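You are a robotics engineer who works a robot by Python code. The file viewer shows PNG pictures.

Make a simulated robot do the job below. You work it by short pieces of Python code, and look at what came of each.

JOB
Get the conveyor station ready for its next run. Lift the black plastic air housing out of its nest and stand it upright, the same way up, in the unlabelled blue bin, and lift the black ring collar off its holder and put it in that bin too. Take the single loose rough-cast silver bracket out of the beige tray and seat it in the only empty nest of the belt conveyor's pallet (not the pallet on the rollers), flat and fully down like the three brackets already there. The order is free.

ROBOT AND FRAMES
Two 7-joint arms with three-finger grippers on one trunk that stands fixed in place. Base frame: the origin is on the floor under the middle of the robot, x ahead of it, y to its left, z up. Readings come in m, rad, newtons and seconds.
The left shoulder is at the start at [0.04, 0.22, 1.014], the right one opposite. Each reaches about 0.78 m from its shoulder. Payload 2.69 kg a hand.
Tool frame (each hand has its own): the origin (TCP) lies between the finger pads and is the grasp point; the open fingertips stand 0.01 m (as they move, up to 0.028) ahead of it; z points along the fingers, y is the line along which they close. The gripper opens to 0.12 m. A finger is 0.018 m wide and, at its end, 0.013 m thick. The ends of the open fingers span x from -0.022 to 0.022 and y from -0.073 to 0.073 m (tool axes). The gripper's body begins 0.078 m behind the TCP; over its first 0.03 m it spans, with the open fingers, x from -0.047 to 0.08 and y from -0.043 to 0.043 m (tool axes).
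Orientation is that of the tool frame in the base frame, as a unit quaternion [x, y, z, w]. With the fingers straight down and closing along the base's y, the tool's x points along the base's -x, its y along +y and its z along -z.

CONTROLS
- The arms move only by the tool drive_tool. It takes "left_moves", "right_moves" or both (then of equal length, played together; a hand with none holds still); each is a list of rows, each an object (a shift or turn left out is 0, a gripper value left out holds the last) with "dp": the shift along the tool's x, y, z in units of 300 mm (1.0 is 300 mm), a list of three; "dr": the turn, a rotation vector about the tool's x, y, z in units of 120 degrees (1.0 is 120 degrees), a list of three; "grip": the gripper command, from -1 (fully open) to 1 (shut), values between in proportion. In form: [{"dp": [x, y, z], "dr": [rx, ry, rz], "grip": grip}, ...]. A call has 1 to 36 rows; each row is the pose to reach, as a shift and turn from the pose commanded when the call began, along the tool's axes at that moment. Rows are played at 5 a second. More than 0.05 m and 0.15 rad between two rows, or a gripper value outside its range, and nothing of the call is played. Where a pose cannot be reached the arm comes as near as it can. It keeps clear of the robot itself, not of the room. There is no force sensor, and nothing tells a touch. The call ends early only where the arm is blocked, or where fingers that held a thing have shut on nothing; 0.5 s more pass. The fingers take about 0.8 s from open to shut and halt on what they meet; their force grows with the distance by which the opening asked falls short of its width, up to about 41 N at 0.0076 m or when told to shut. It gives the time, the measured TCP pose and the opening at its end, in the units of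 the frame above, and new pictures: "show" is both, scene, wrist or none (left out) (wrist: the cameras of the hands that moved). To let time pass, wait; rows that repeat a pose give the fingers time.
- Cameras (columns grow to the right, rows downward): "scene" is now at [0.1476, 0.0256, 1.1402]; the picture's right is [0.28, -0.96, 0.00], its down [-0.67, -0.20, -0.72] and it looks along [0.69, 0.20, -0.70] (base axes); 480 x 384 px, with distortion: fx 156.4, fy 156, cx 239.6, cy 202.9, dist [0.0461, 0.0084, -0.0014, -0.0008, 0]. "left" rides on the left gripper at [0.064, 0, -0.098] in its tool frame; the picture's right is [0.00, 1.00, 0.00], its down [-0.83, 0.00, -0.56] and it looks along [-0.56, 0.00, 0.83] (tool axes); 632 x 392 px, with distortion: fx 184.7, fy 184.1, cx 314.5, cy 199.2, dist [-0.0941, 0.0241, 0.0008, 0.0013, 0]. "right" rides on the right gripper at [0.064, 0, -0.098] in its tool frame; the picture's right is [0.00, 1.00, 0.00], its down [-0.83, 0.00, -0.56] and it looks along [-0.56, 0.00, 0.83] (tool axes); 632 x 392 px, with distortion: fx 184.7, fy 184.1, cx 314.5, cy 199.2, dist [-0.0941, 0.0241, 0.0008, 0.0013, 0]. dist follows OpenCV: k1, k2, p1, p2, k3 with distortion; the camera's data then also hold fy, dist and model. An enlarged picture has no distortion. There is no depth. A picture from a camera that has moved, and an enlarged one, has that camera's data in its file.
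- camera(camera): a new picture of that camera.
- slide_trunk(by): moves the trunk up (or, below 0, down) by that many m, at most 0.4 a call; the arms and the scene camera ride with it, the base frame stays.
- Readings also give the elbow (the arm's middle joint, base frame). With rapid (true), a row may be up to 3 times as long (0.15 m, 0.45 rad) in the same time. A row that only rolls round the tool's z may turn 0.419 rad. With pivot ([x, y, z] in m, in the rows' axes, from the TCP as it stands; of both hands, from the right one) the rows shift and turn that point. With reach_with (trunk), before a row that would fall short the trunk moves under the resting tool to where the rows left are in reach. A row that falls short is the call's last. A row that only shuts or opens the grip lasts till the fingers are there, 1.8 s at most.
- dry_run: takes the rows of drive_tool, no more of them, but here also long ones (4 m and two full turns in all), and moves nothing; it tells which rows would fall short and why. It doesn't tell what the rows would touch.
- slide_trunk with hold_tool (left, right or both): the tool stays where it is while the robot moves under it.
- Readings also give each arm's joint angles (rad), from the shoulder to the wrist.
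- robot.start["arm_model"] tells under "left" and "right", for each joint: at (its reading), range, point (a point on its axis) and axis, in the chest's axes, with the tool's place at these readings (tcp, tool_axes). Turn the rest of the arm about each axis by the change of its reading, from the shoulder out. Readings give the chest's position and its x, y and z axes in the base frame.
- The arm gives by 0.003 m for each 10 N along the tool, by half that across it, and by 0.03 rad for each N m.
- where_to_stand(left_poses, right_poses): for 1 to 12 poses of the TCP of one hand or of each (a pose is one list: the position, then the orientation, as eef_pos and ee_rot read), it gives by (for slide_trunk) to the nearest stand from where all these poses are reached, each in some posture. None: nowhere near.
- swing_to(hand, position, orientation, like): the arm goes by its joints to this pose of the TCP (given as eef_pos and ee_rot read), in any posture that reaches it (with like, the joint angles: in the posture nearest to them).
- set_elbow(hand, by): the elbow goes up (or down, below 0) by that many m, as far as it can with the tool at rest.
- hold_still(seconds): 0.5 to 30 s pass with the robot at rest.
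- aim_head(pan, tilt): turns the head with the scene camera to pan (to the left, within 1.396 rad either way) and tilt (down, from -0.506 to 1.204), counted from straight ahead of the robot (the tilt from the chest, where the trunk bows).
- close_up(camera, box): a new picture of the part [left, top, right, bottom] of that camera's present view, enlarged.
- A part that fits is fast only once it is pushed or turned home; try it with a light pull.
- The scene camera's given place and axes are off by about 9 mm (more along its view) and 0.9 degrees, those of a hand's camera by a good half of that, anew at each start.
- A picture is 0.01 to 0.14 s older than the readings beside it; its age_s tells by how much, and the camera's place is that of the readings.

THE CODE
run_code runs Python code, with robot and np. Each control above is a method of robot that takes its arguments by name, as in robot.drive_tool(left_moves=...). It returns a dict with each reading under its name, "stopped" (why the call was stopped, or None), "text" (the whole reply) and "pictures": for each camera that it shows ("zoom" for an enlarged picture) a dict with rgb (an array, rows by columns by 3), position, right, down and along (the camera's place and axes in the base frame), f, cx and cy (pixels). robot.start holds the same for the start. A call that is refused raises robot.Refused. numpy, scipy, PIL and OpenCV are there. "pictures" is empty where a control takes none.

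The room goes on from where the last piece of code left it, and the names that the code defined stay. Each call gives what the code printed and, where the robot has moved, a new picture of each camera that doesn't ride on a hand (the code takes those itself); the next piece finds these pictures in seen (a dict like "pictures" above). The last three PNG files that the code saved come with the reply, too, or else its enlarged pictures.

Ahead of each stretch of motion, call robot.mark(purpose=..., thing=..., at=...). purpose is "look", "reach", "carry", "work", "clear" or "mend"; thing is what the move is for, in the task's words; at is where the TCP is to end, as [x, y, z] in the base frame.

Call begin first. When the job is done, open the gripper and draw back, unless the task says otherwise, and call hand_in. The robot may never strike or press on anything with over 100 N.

Request:
begin()

```text
The code runs in /workdir/runs/start0.
time_s: 0.0
left_eef_pos: [0.383, 0.3266, 1.1661]
left_ee_rot: [0.0, 1.0, 0.001, 0.0]
left_opening: 0.1198
left_joint angles: [2.96, -0.239, -1.154, 1.009, 0.663, -2.002, -0.759]
left_elbow: [0.1979, 0.1733, 1.2517]
right_eef_pos: [0.3442, -0.0152, 1.0994]
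right_ee_rot: [0.001, 1.0, 0.0, 0.0]
right_opening: 0.12
right_joint angles: [2.96, 0.143, 1.213, 1.319, -0.569, -1.712, 1.059]
right_elbow: [0.2022, -0.2367, 1.2589]
trunk travel left (down, up): [-0.381, 0.057]
chest position: [0.0216, 0.0002, 1.0222]
chest axes: [[0.9327, -0.0004, -0.3607], [0.0004, 1.0, 0.0], [0.3607, -0.0001, 0.9327]]
head pan, tilt: [0.286, 0.771]
at 0 s; pictures: scene
```

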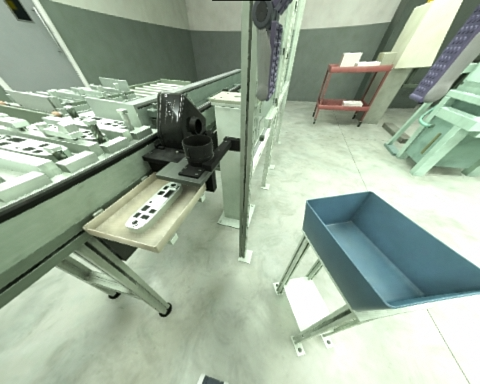

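```python
import cv2, json
from PIL import Image
print({k:v for k,v in robot.start.items() if k not in('pictures','text')})
def save(p,name,s=2):
    im=Image.fromarray(p['rgb']); im=im.resize((int(im.width*s),int(im.height*s)),Image.LANCZOS); im.save(name)
P={}
for c in ['scene','left','right']:
    r=robot.camera(camera=c); p=r['pictures'][c]; P[c]=p
    print(c,{k:v for k,v in p.items() if k!='rgb'})
    save(p,c+'0.png',2)
```

```text
{'stopped': None, 'time_s': 0.0, 'left_eef_pos': [0.383, 0.3266, 1.1661], 'left_ee_rot': [0.0, 1.0, 0.001, 0.0], 'left_opening': 0.1198, 'left_joint angles': [2.96, -0.239, -1.154, 1.009, 0.663, -2.002, -0.759], 'left_elbow': [0.1979, 0.1733, 1.2517], 'right_eef_pos': [0.3442, -0.0152, 1.0994], 'right_ee_rot': [0.001, 1.0, 0.0, 0.0], 'right_opening': 0.12, 'right_joint angles': [2.96, 0.143, 1.213, 1.319, -0.569, -1.712, 1.059], 'right_elbow': [0.2022, -0.2367, 1.2589], 'trunk travel left (down, up)': [-0.381, 0.057], 'chest position': [0.0216, 0.0002, 1.0222], 'chest axes': [[0.9327, -0.0004, -0.3607], [0.0004, 1.0, 0.0], [0.3607, -0.0001, 0.9327]], 'head pan, tilt': [0.286, 0.771], 'arm_model': {'left': {'at': [2.96008, -0.23841, -1.15314, 1.0081, 0.6641, -2.00137, -0.75974], 'range': [[-1.15192, 2.96706], [-0.40143, 2.56563], [-2.56563, 2.56563], [0.03491, 2.51327], [-2.86234, 2.86234], [-2.00713, 2.00713], [-3.00197, 3.00197]], 'point': [[0.02, 0.1542, 0.0], [0.02, 0.2202, 0.0], [0.0353, 0.1996, 0.0835], [0.0835, 0.1766, 0.2822], [0.121, 0.2113, 0.357], [0.2058, 0.3256, 0.4717], [0.2257, 0.3256, 0.4204]], 'axis': [[0.0, -1.0, 0.0], [-0.9836, 0.0, 0.1806], [-0.1755, 0.2362, -0.9557], [-0.8817, 0.3941, 0.2593], [-0.464, -0.6253, -0.6275], [0.6419, -0.7255, 0.2483], [-0.3611, -0.0003, 0.9325]], 'slides': [False, False, False, False, False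, False, False], 'tcp': [0.2854, 0.3257, 0.2662], 'tool_axes': [[-0.9325, 0.0006, -0.3611], [0.0005, 1.0, 0.0005], [0.3611, 0.0003, -0.9325]]}, 'right': {'at': [2.96008, 0.14382, 1.21265, 1.32017, -0.5688, -1.71287, 1.05872], 'range': [[-1.15192, 2.96706], [-0.40143, 2.56563], [-2.56563, 2.56563], [0.03491, 2.51327], [-2.86234, 2.86234], [-2.00713, 2.00713], [-3.00197, 3.00197]], 'point': [[0.02, -0.1542, 0.0], [0.02, -0.2202, 0.0], [0.0356, -0.2327, 0.085], [0.0825, -0.2357, 0.2854], [0.1194, -0.1719, 0.3381], [0.1928, -0.0143, 0.3944], [0.2127, -0.0143, 0.3431]], 'axis': [[0.0, -1.0, 0.0], [0.9836, 0.0, -0.1806], [0.1787, -0.1432, 0.9734], [-0.9121, 0.347, 0.2185], [0.4018, 0.8624, 0.3079], [0.8125, -0.4909, 0.3146], [0.3613, 0.0003, -0.9325]], 'slides': [False, False, False, False, False, False, False], 'tcp': [0.2724, -0.0142, 0.1889], 'tool_axes': [[-0.9325, 0.0009, -0.3613], [0.0007, 1.0, 0.0007], [0.3613, 0.0003, -0.9325]]}}}
scene {'position': array([0.1476, 0.0256, 1.1402]), 'right': array([ 0.2815, -0.9595,  0.    ]), 'down': array([-0.669 , -0.1963, -0.7168]), 'along': array([ 0.6878,  0.2018, -0.6972]), 'f': 156.4, 'cx': 239.6, 'cy': 202.9, 'fy': 156.0, 'dist': array([ 0.0461,  0.0084, -0.0014, -0.0008,  0.    ]), 'model': 'radial', 'age_s': 0.041}
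left {'position': array([0.319 , 0.3255, 1.2641]), 'right': array([0.0063, 1.    , 0.0017]), 'down': array([ 0.8314, -0.0062,  0.5557]), 'along': array([ 0.5556, -0.0021, -0.8314]), 'f': 184.7, 'cx': 314.5, 'cy': 199.2, 'fy': 184.1, 'dist': array([-0.0941,  0.0241,  0.0008,  0.0013,  0.    ]), 'model': 'radial', 'age_s': 0.042}
right {'position': array([ 0.2816, -0.0153,  1.1971]), 'right': array([-0.0032,  1.    , -0.001 ]), 'down': array([0.831 , 0.0032, 0.5563]), 'along': array([ 0.5563,  0.001 , -0.831 ]), 'f': 184.7, 'cx': 314.5, 'cy': 199.2, 'fy': 184.1, 'dist': array([-0.0941,  0.0241,  0.0008,  0.0013,  0.    ]), 'model': 'radial', 'age_s': 0.049}
at 0 s; pictures: scene0.png, left0.png, right0.png
```

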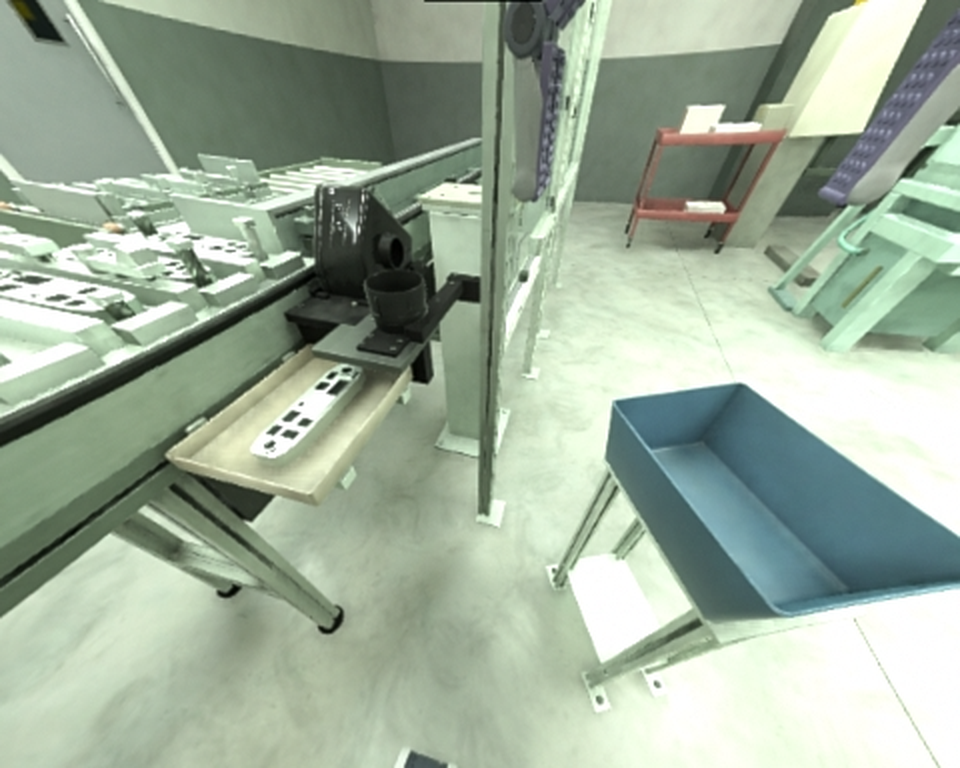

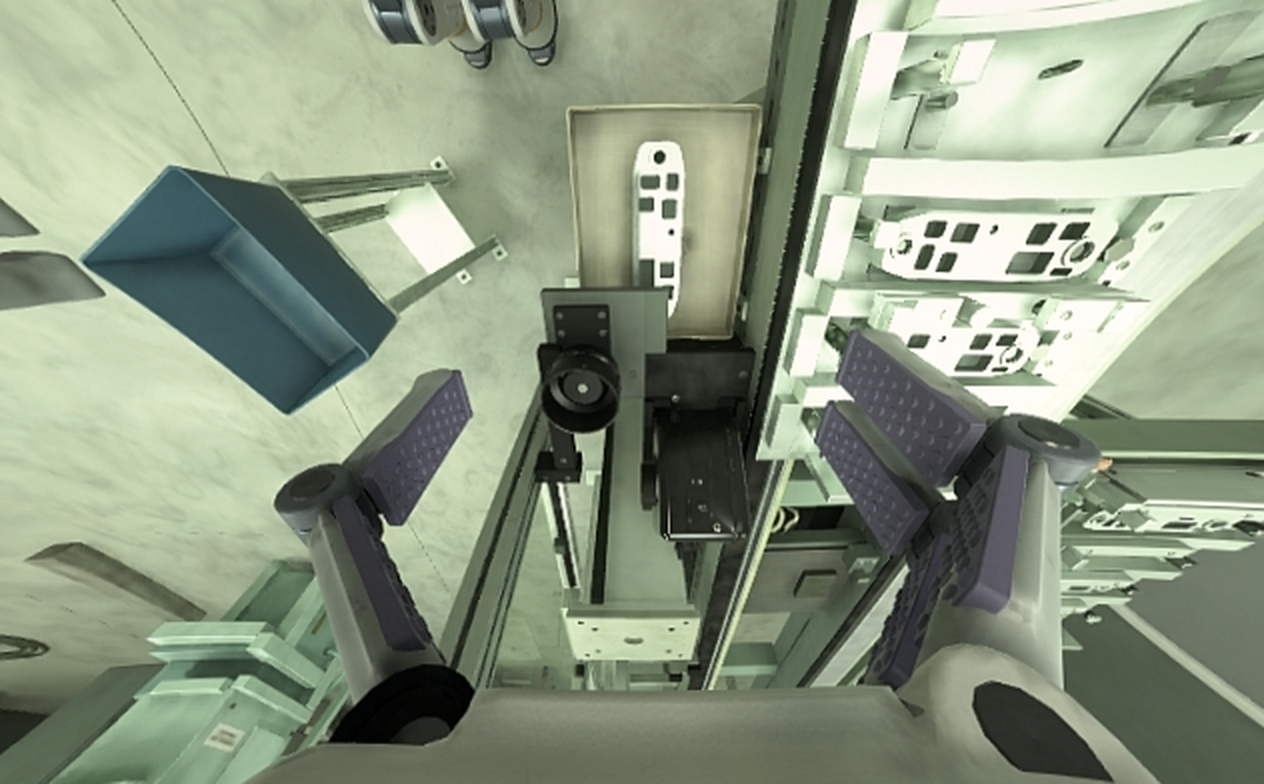

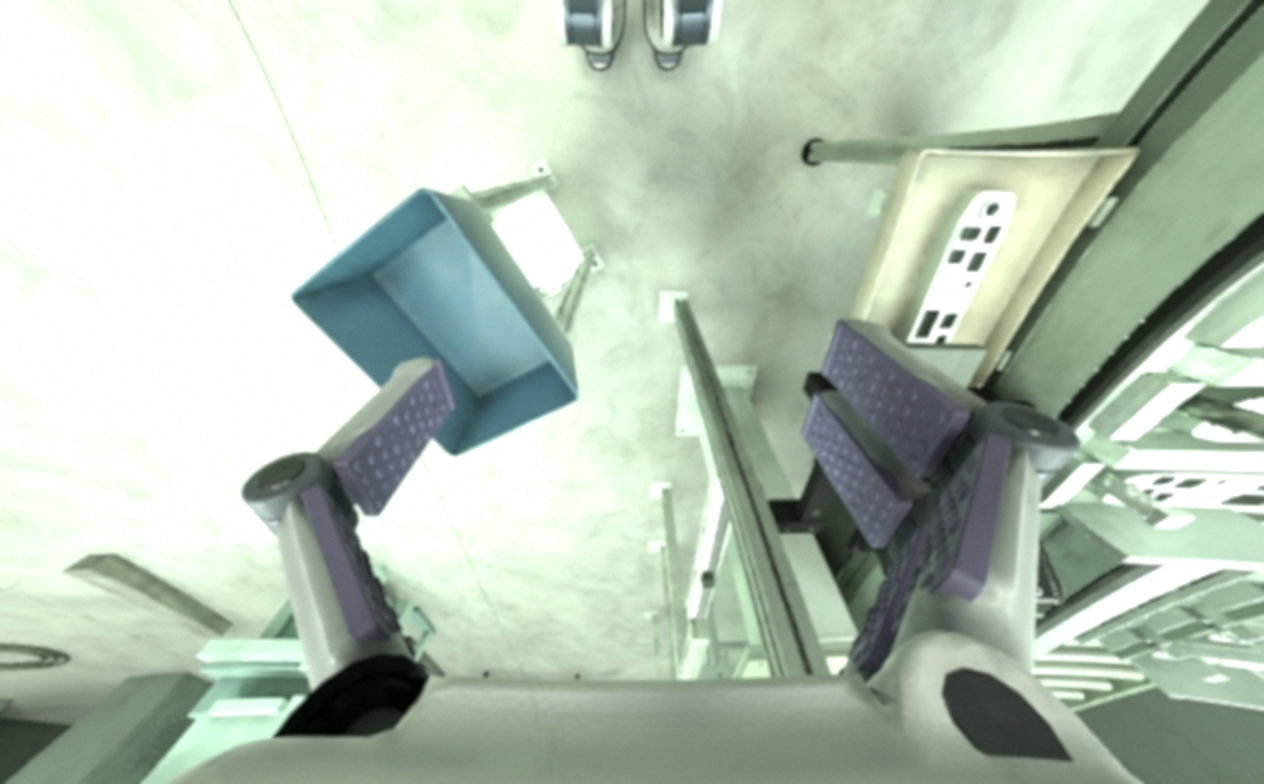

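```python
def ray(p,u,v):
    K=np.array([[p['f'],0,p['cx']],[0,p.get('fy',p['f']),p['cy']],[0,0,1.]])
    d=p.get('dist'); d=np.zeros(5) if d is None else np.array(d,float)
    xy=cv2.undistortPointsIter(np.array([[[u,v]]],float),K,d,None,None,(cv2.TERM_CRITERIA_COUNT|cv2.TERM_CRITERIA_EPS,100,1e-9))[0,0]
    r=xy[0]*np.array(p['right'])+xy[1]*np.array(p['down'])+np.array(p['along'])
    return np.array(p['position'],float),r/np.linalg.norm(r)
def proj(p,X):
    X=np.atleast_2d(np.array(X,float))-p['position']
    c=np.stack([X@p['right'],X@p['down'],X@p['along']],1)
    K=np.array([[p['f'],0,p['cx']],[0,p.get('fy',p['f']),p['cy']],[0,0,1.]])
    d=p.get('dist'); d=np.zeros(5) if d is None else np.array(d,float)
    return cv2.projectPoints(c,np.zeros(3),np.zeros(3),K,d)[0][:,0]
def tri(*obs):
    A=np.zeros((3,3));b=np.zeros(3);R=[]
    for p,u,v in obs:
        o,d=ray(p,u,v);M=np.eye(3)-np.outer(d,d);A+=M;b+=M@o;R.append((o,M))
    X=np.linalg.solve(A,b)
    return X.round(4),[round(float(np.linalg.norm(M@(X-o))),4) for o,M in R]
def onz(p,u,v,z):
    o,d=ray(p,u,v);return (o+d*(z-o[2])/d[2]).round(4)
Z={}
def zoom(cam,box,name):
    r=robot.close_up(camera=cam,box=box);p=r['pictures']['zoom'];Z[name]=p
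    Image.fromarray(p['rgb']).save(name+'.png');print(name,p['rgb'].shape,{k:v for k,v in p.items() if k in('f','cx','cy','fy')});return p
zoom('left',[250,130,400,290],'a')
zoom('left',[390,0,632,240],'b')
zoom('scene',[130,80,250,200],'c')
```

```text
a (389, 632, 3) {'f': 432.2, 'cx': 290.2, 'cy': 167.7}
b (389, 632, 3) {'f': 272.2, 'cx': 57.0, 'cy': 324.0}
c (384, 480, 3) {'f': 515.1, 'cx': 398.9, 'cy': 392.9}
at 0 s; pictures: a.png, b.png, c.png
```

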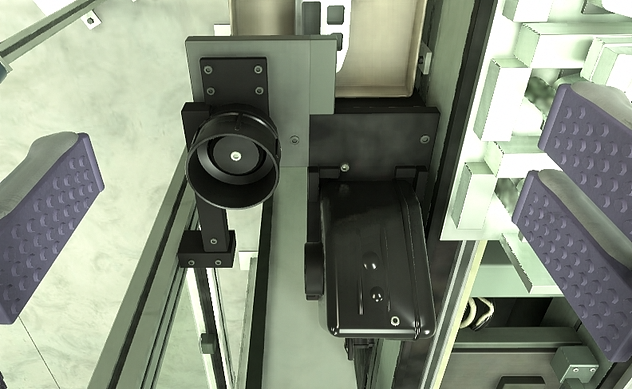

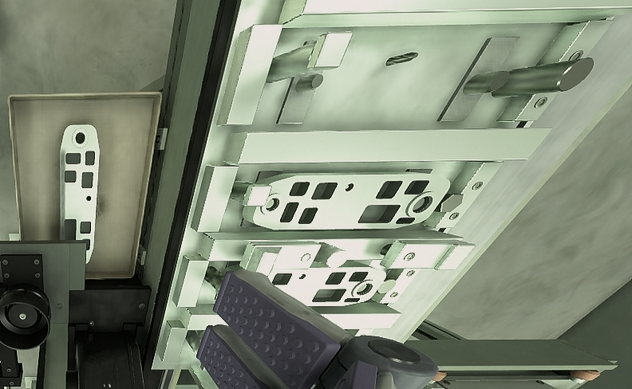

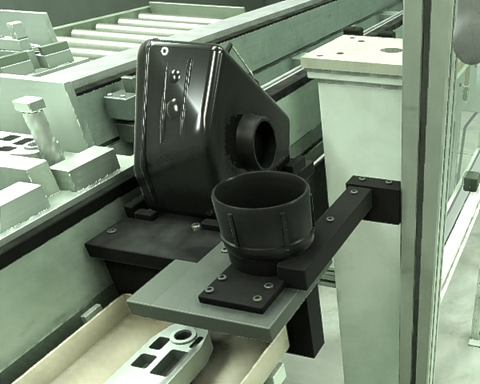

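```python
zoom('scene',[140,85,220,149],'s_h')
zoom('scene',[160,125,240,189],'s_c')
zoom('scene',[115,175,195,239],'s_b')
zoom('scene',[290,180,480,332],'s_bin')
robot.mark(purpose='look',thing="belt conveyor's pallet",at=[0.383,0.3266,1.1661])
r=robot.aim_head(pan=1.15,tilt=0.6)
P['s1']=r['pictures']['scene'];save(P['s1'],'s1.png',2.5)
print(r['text'])
```

```text
s_h (384, 480, 3) {'f': 963.2, 'cx': 596.8, 'cy': 706.6}
s_c (384, 480, 3) {'f': 947.4, 'cx': 476.5, 'cy': 466.9}
s_b (384, 480, 3) {'f': 941.6, 'cx': 736.8, 'cy': 167.1}
s_bin (384, 480, 3) {'f': 405.9, 'cx': -103.0, 'cy': 59.0}
time_s: 1.6
left_eef_pos: [0.3829, 0.3268, 1.1661]
left_ee_rot: [0.0, 1.0, 0.001, 0.0]
left_opening: 0.1198
left_joint angles: [2.96, -0.239, -1.154, 1.009, 0.663, -2.002, -0.759]
left_elbow: [0.1979, 0.1733, 1.2517]
right_eef_pos: [0.3442, -0.015, 1.0994]
right_ee_rot: [0.001, 1.0, 0.0, 0.0]
right_opening: 0.12
right_joint angles: [2.96, 0.143, 1.213, 1.319, -0.569, -1.712, 1.059]
right_elbow: [0.2022, -0.2367, 1.2589]
trunk travel left (down, up): [-0.381, 0.057]
chest position: [0.0216, 0.0002, 1.0222]
chest axes: [[0.9327, 0.0, -0.3607], [0.0, 1.0, 0.0], [0.3607, 0.0, 0.9327]]
head pan, tilt: [1.15, 0.599]
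at 2 s; pictures: scene, s_b.png, s_bin.png, s1.png
```

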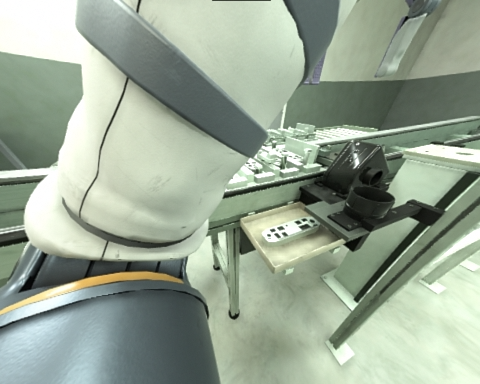

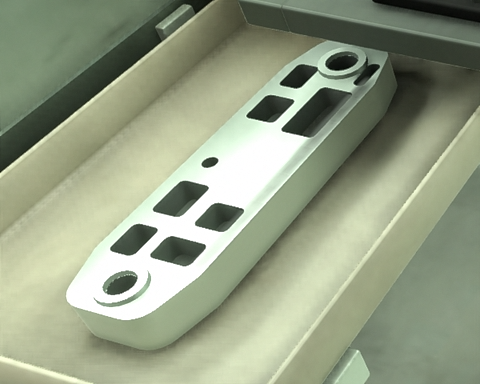

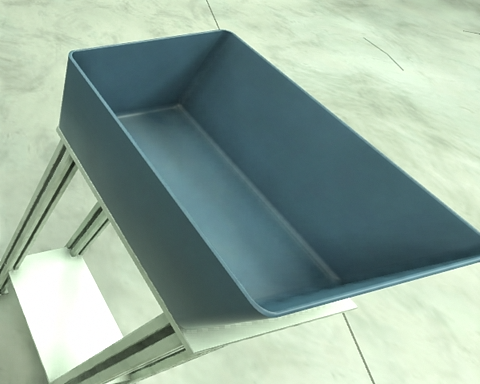

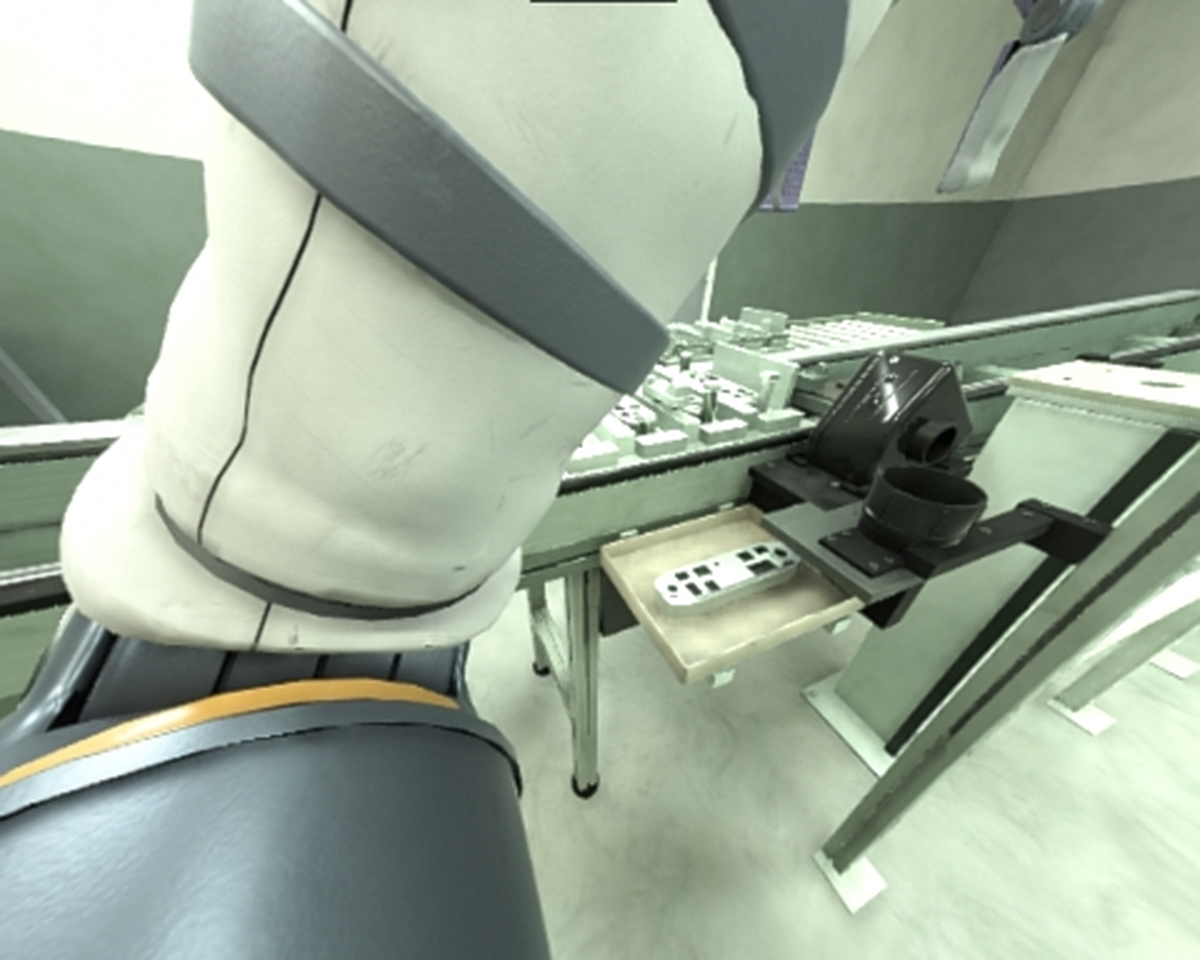

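```python
def zc(cam,u,v,k,name):
    W,H=(480,384) if cam=='scene' else (632,392)
    w,h=W/k,H/k
    l=min(max(u-w/2,0),W-w);t=min(max(v-h/2,0),H-h)
    return zoom(cam,[l,t,l+w,t+h],name)
def grid(p,s=2,step=50):
    im=np.array(Image.fromarray(p['rgb']).resize((p['rgb'].shape[1]*s,p['rgb'].shape[0]*s),Image.LANCZOS))
    return im
def show(names,out,s=2,cols=1):
    ims=[grid(Z[n] if isinstance(n,str) else n,s) for n in names]
    H=max(i.shape[0] for i in ims);W=max(i.shape[1] for i in ims)
    rows=(len(ims)+cols-1)//cols
    c=np.zeros((H*rows,W*cols,3),np.uint8)
    for k,i in enumerate(ims): c[(k//cols)*H:(k//cols)*H+i.shape[0],(k%cols)*W:(k%cols)*W+i.shape[1]]=i
    Image.fromarray(c).save(out)
zc('left',330,112,3.5,'l_b')
zc('left',320,220,3.2,'l_hc')
zc('scene',358,180,4,'s1_h')
zc('scene',290,230,6,'s1_b')
show(['l_b'],'o1.png');show(['l_hc'],'o2.png');show(['s_h','s_c','s1_h','s1_b'],'o3.png',2,2)
```

```text
l_b (389, 632, 3) {'f': 580.8, 'cx': 263.2, 'cy': 488.1}
l_hc (389, 632, 3) {'f': 562.4, 'cx': 298.5, 'cy': 127.7}
s1_h (384, 480, 3) {'f': 632.9, 'cx': -216.0, 'cy': 282.5}
s1_b (384, 480, 3) {'f': 940.5, 'cx': -59.2, 'cy': 29.3}
at 2 s; pictures: o1.png, o2.png, o3.png
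```

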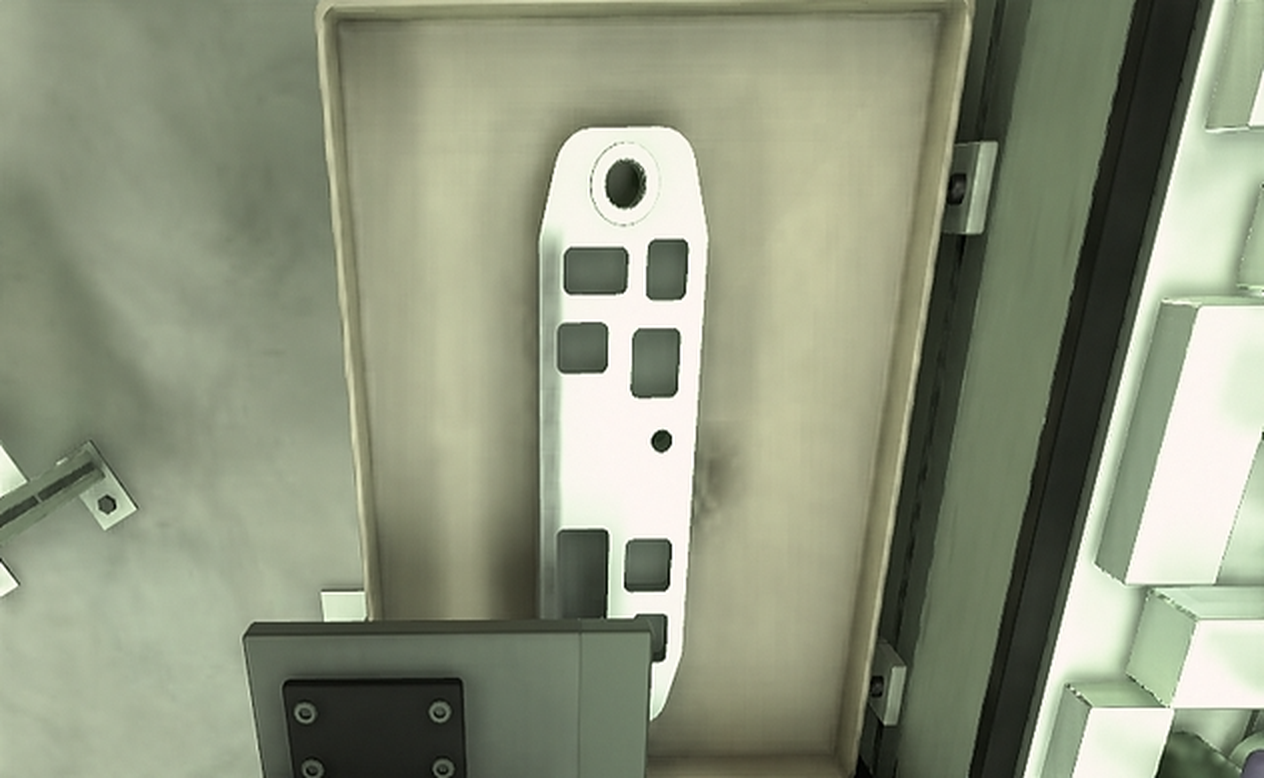

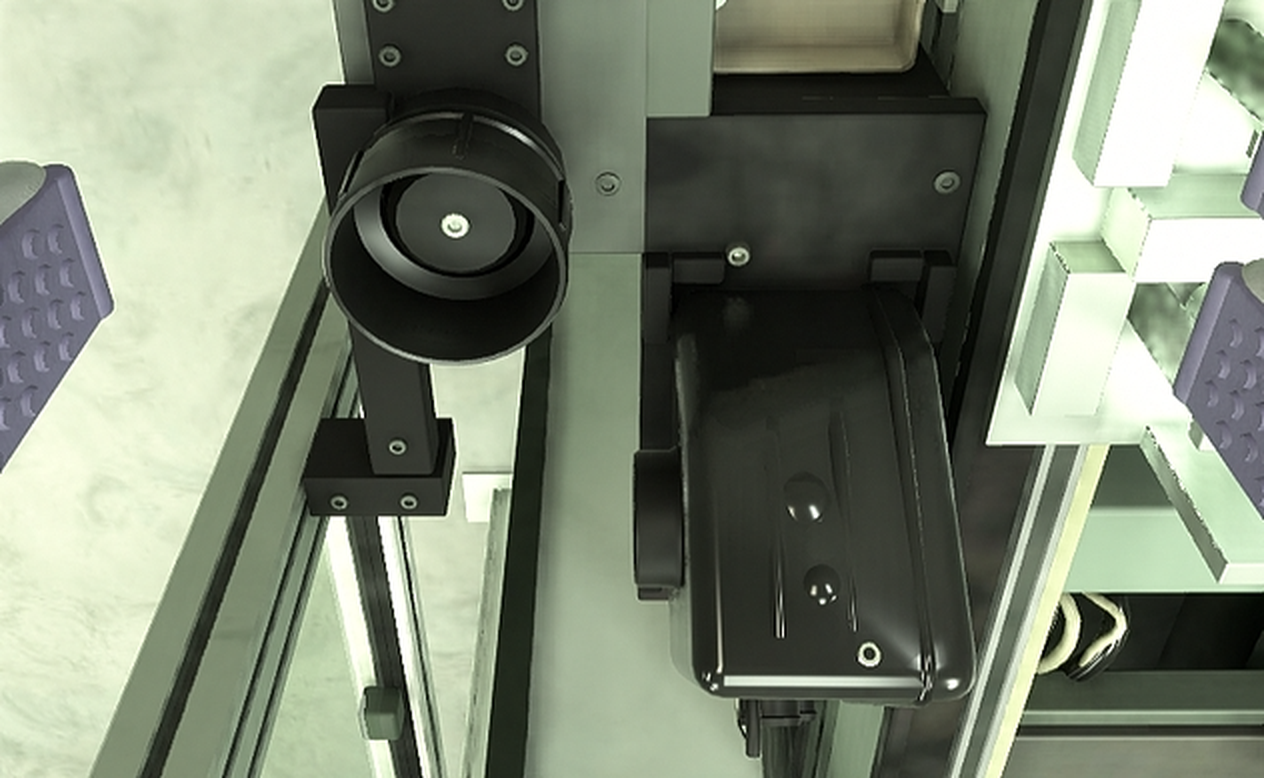

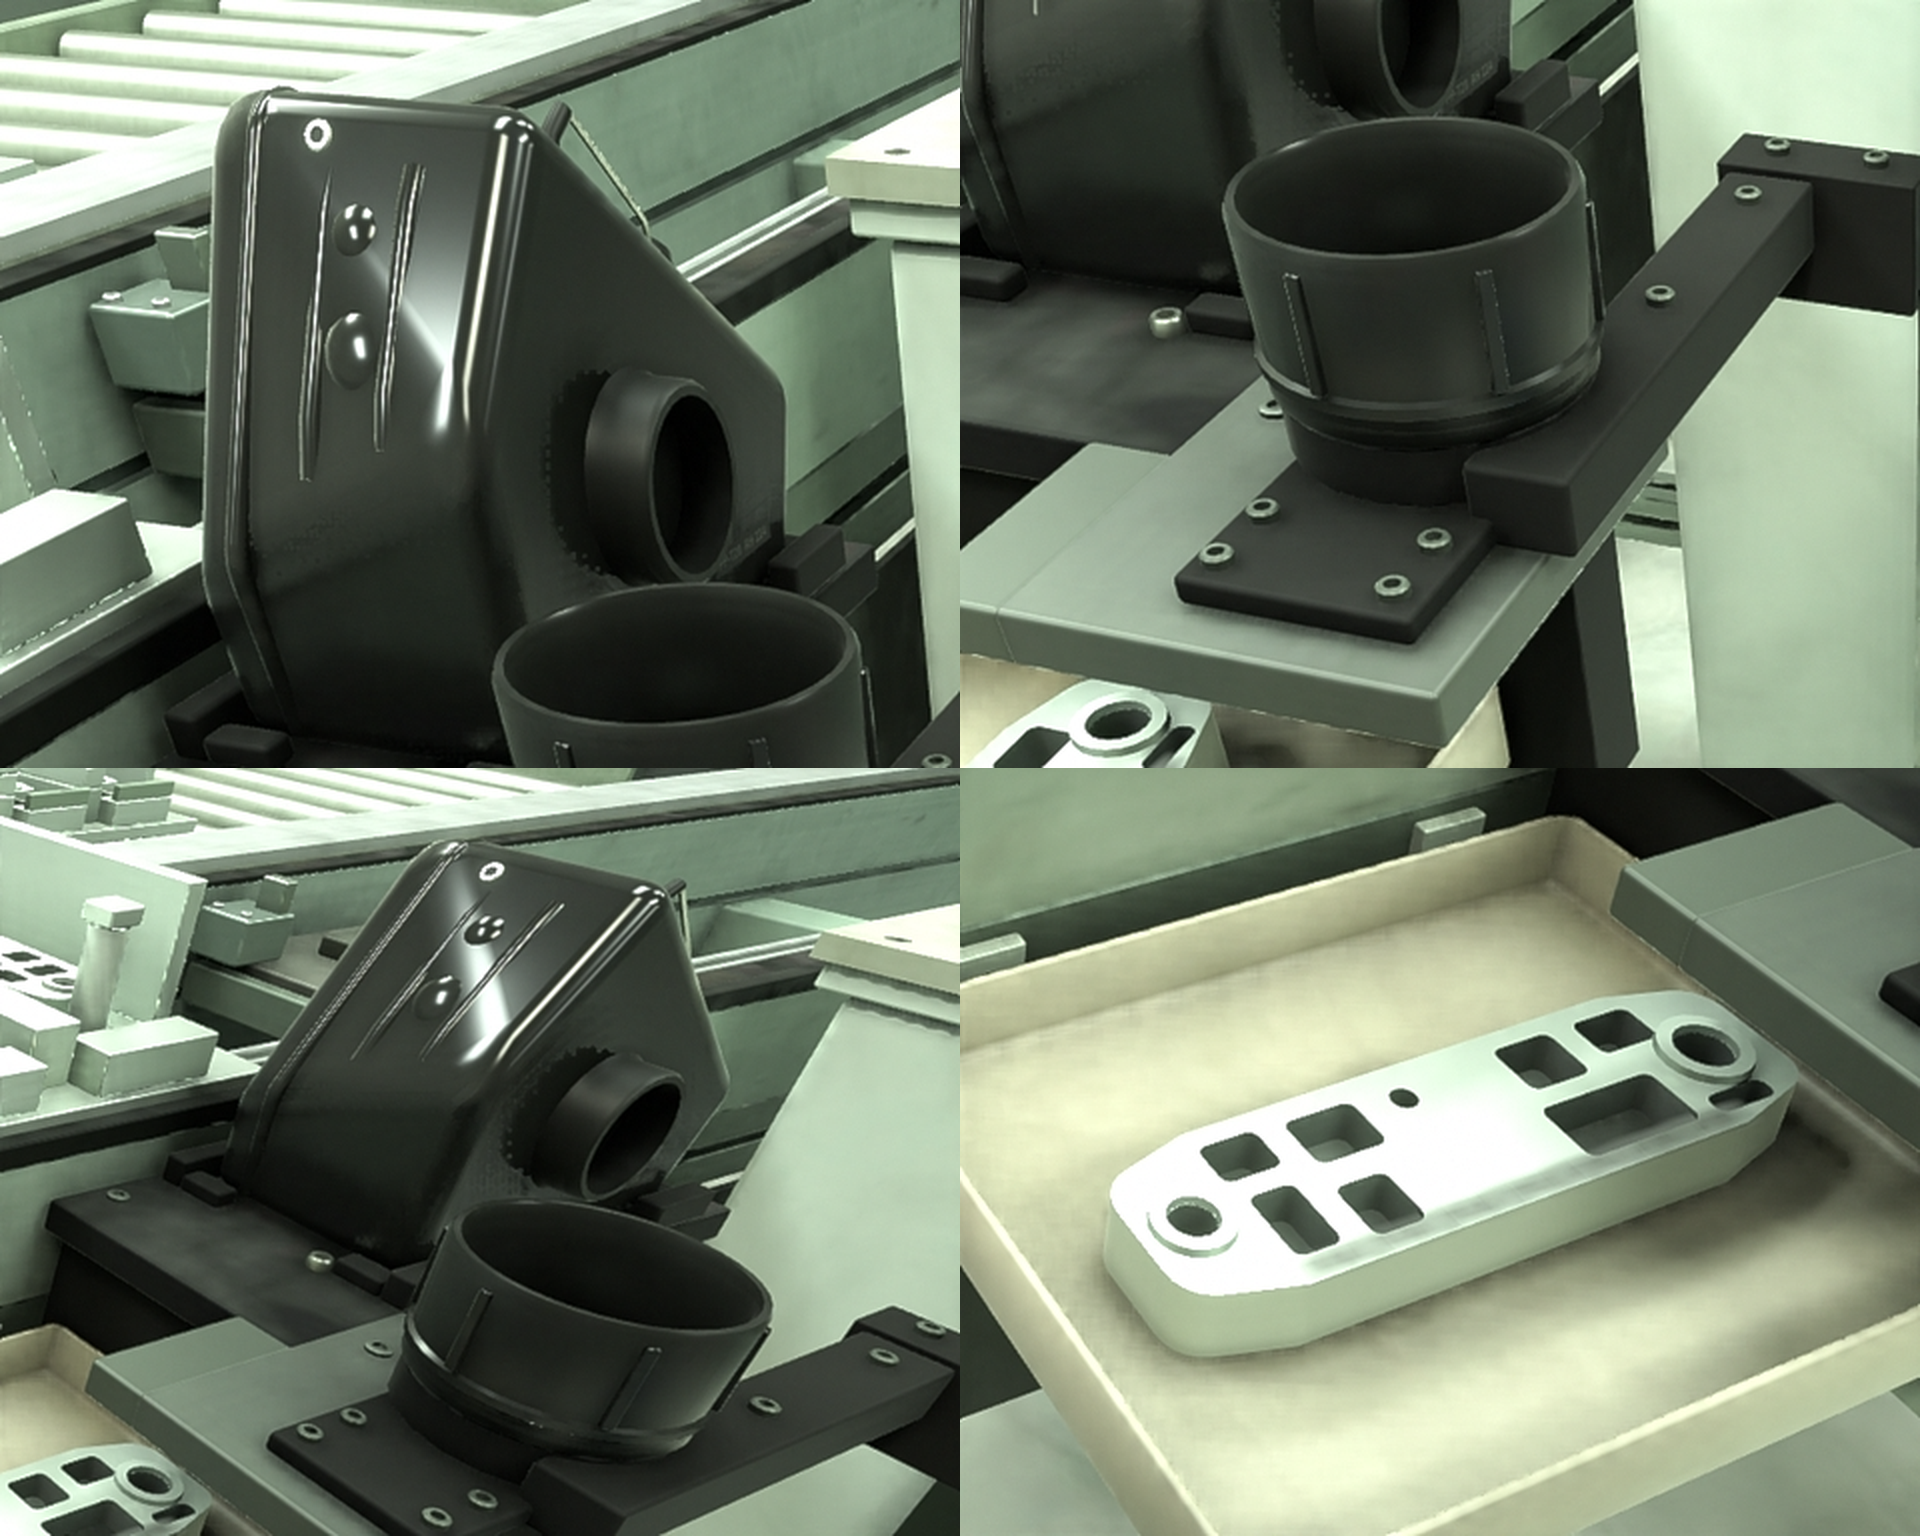

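```python
def o2(n,u,v,s=2):
    p=Z[n] if n in Z else P[n]
    return (p,(u+.5)/s-.5,(v+.5)/s-.5)
def o1(n,u,v): return o2(n,u,v,1)
F={
'bhole':[o2('l_b',625,183),o1('s_b',120,285),o2('s1_b',234,449),o2('right',990,208)],
'bsmall':[o2('l_b',661,440),o1('s_b',210,162),o2('s1_b',444,330),o2('right',968,285)],
'wash':[o2('l_hc',868,654),o2('s_h',317,134),o2('s1_h',491,103)],
'scr':[o2('l_hc',738,256),o2('s_c',205,317),o2('s1_h',320,490)],
'scrA':[o2('l_hc',389,55),o2('s_c',474,538),o2('s1_h',483,730)],
'scrB':[o2('l_hc',516,55),o2('s_c',302,508),o2('s1_h',353,647)],
'scrC':[o2('l_b',305,712),o2('s_c',432,585),o2('s1_h',434,748)],
'scrD':[o2('l_b',440,712),o2('s_c',255,552),o2('s1_h',310,662)],
'scrE':[o2('l_hc',397,447),o2('s_c',787,191),o2('s1_h',884,587)],
'scrF':[o2('l_hc',408,502),o2('s_c',816,145)],
'scrG':[o2('l_hc',338,502),o2('s_c',915,157)],
}
for k,v in F.items(): print(k,*tri(*v),tri(*v[:2])[0])
print('bin')
B={'nl':[o2('scene',780,612),o2('left',172,166),o2('right',421,188)],
'fl':[o2('scene',613,402),o2('left',396,318),o2('right',577,397)],
'fr':[o2('scene',743,383),o2('left',288,413),o2('right',452,454)],
'nr':[o2('left',82,262),o2('right',293,297)],
'bot_nr':[o2('scene',850,592),o2('left',210,254),o2('right',373,274)],
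'bot_fr':[o2('scene',703,441),o2('left',335,369),o2('right',478,396)],
}
for k,v in B.items(): print(k,*tri(*v))
zc('left',520,50,3,'l_n');zc('left',500,130,3.5,'l_n2');zc('right',225,160,2.5,'r_bin')
show(['l_n'],'o1.png');show(['l_n2'],'o2.png');show(['r_bin'],'o3.png')
```

```text
bhole [0.3148 0.3547 0.812 ] [0.0033, 0.0074, 0.0027, 0.0113] [0.3167 0.3561 0.8188]
bsmall [0.392  0.3707 0.8106] [0.0037, 0.0075, 0.0018, 0.0095] [0.3926 0.3714 0.8177]
wash [0.6447 0.4122 1.0264] [0.0053, 0.0059, 0.0007] [0.6443 0.4118 1.0271]
scr [0.5773 0.3794 0.8842] [0.0044, 0.0053, 0.0017] [0.5763 0.379  0.8862]
scrA [0.4861 0.2473 0.8901] [0.005, 0.0049, 0.0012] [0.4857 0.2477 0.8911]
scrB [0.4859 0.2933 0.8905] [0.0045, 0.0049, 0.0012] [0.4855 0.2934 0.8918]
scrC [0.4651 0.2477 0.89  ] [0.0046, 0.0051, 0.0012] [0.4649 0.2479 0.8914]
scrD [0.465  0.2934 0.8909] [0.0045, 0.0049, 0.0014] [0.4646 0.2936 0.8924]
scrE [0.6662 0.2325 0.9022] [0.0055, 0.0051, 0.001] [0.6655 0.233  0.9028]
scrF [0.6981 0.2349 0.904 ] [0.005, 0.005] [0.6981 0.2349 0.904 ]
scrG [0.6981 0.203  0.9038] [0.0051, 0.0051] [0.6981 0.203  0.9038]
bin
nl [ 0.3058 -0.2218  0.782 ] [0.0067, 0.0057, 0.0085]
fl [ 0.5403 -0.0639  0.7768] [0.0272, 0.0522, 0.0267]
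fr [ 0.6728 -0.2864  0.7782] [0.0087, 0.0077, 0.0078]
nr [ 0.4198 -0.4568  0.7509] [0.0005, 0.0005]
bot_nr [ 0.4257 -0.4053  0.645 ] [0.0054, 0.005, 0.0062]
bot_fr [ 0.6617 -0.2899  0.6353] [0.0098, 0.007, 0.0106]
l_n (389, 632, 3) {'f': 483.4, 'cx': -246.0, 'cy': 576.5}
l_n2 (389, 632, 3) {'f': 577.1, 'cx': -302.2, 'cy': 431.8}
r_bin (389, 632, 3) {'f': 413.6, 'cx': 540.8, 'cy': 292.7}
at 2 s; pictures: o1.png, o2.png, o3.png
```

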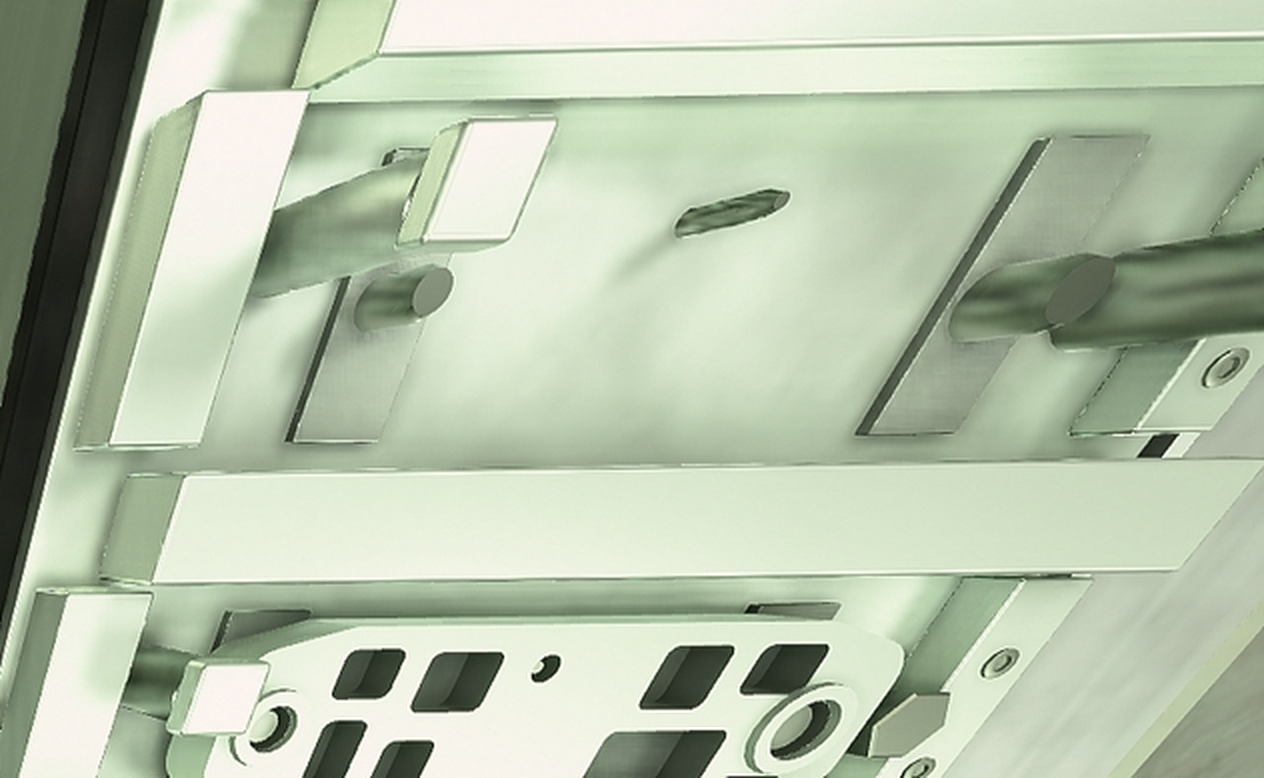

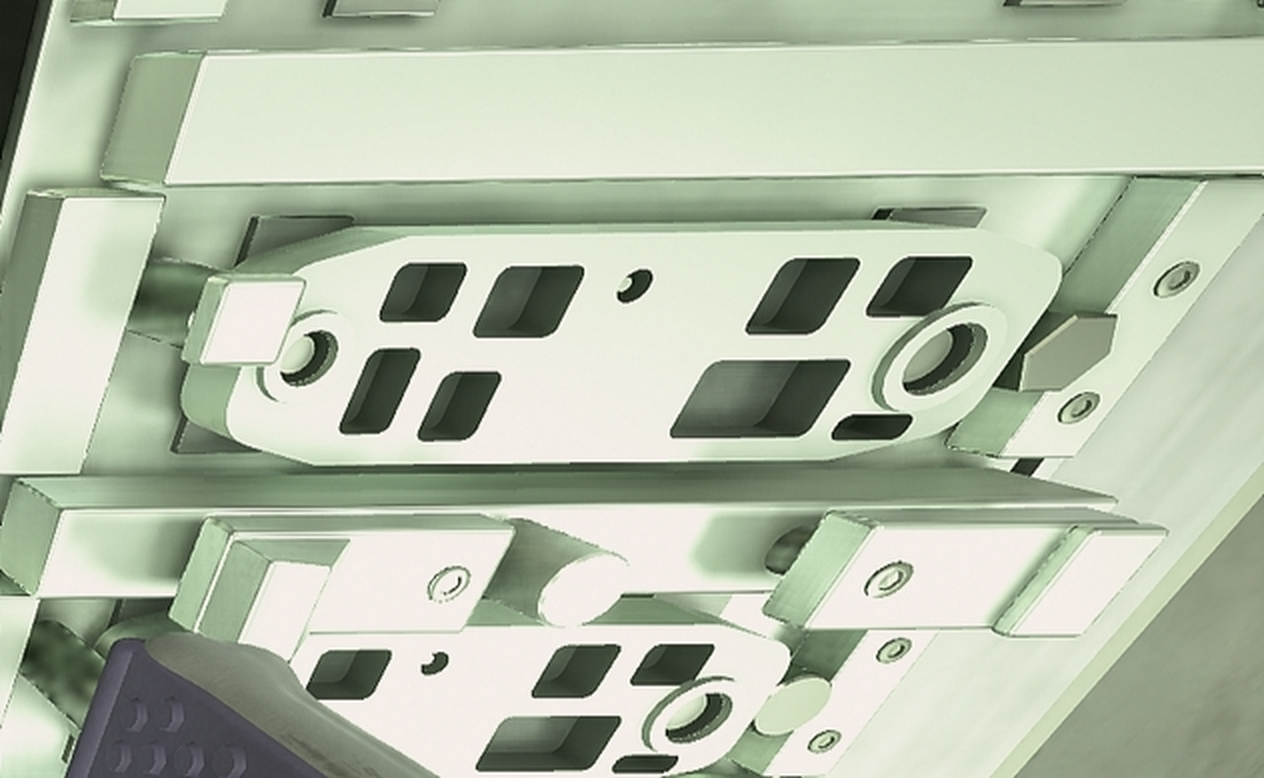

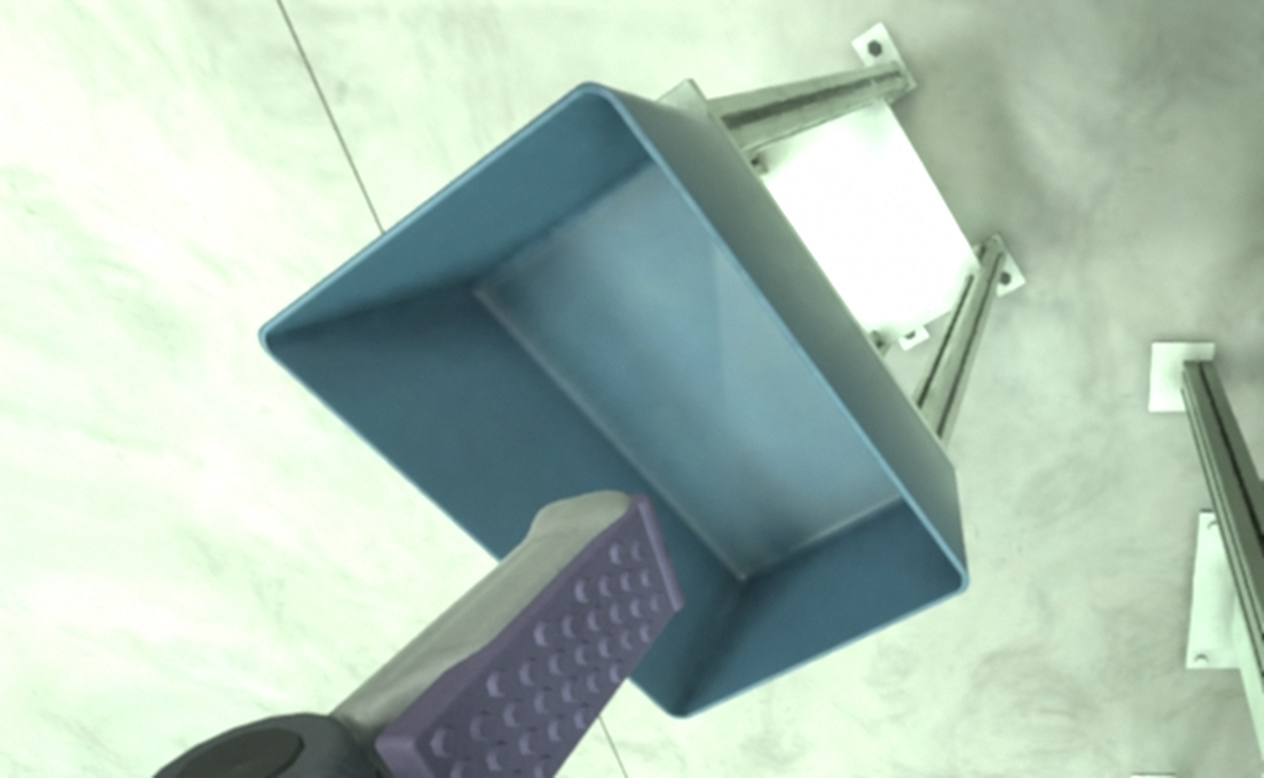

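```python
from scipy.spatial.transform import Rotation as Rot
from scipy.optimize import least_squares
R0=np.array([[-1,0,0],[0,1,0],[0,0,-1.]])
def ori(yaw=0,pitch=0,roll=0):
    # pitch>0: fingers lean to forward (before yaw)
    return Rot.from_euler('z',yaw,degrees=True).as_matrix()@Rot.from_euler('y',-pitch,degrees=True).as_matrix()@Rot.from_euler('x',roll,degrees=True).as_matrix()@R0
def pose(p,R): return list(map(float,p))+list(map(float,Rot.from_matrix(R).as_quat()))
def wts(**k):
    r=robot.where_to_stand(**k);return r['text']
print('brk',wts(left_poses=[pose([0.39,0.356,0.81],ori())]))
print('nest',wts(left_poses=[pose([0.25,0.68,0.95],ori(90))]))
for pt in (0,20,40,60):
    print('hous',pt,wts(left_poses=[pose([0.66,0.40,1.0],ori(0,pt))]))
for yw in (0,-30,-60,30):
  for pt in (0,20,40):
    print('bin',yw,pt,wts(left_poses=[pose([0.48,-0.24,0.76],ori(yw,pt))]))
for yw in (0,45,90):
  for pt in (0,20,40):
    print('colR',yw,pt,wts(right_poses=[pose([0.53,0.27,0.95],ori(yw,pt))]))
zc('left',125,145,3,'l_bin');zc('right',490,130,3,'r_b');zc('right',370,260,2.2,'r_post')
show(['l_bin'],'o1.png');show(['r_b'],'o2.png');show(['r_post'],'o3.png')
```

```text
brk by: 0.0
nest by: 0.0
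hous 0 by: None
hous 20 by: None
hous 40 by: 0.0
hous 60 by: 0.0
bin 0 0 by: None
bin 0 20 by: None
bin 0 40 by: None
bin -30 0 by: None
bin -30 20 by: None
bin -30 40 by: 0.0
bin -60 0 by: None
bin -60 20 by: None
bin -60 40 by: None
bin 30 0 by: None
bin 30 20 by: None
bin 30 40 by: None
colR 0 0 by: None
colR 0 20 by: None
colR 0 40 by: None
colR 45 0 by: None
colR 45 20 by: None
colR 45 40 by: None
colR 90 0 by: None
colR 90 20 by: None
colR 90 40 by: None
l_bin (389, 632, 3) {'f': 496.6, 'cx': 859.3, 'cy': 357.2}
r_b (389, 632, 3) {'f': 497.6, 'cx': -187.6, 'cy': 399.9}
r_post (389, 632, 3) {'f': 368.1, 'cx': 194.1, 'cy': 62.0}
at 2 s; pictures: scene, o1.png, o2.png, o3.png
```

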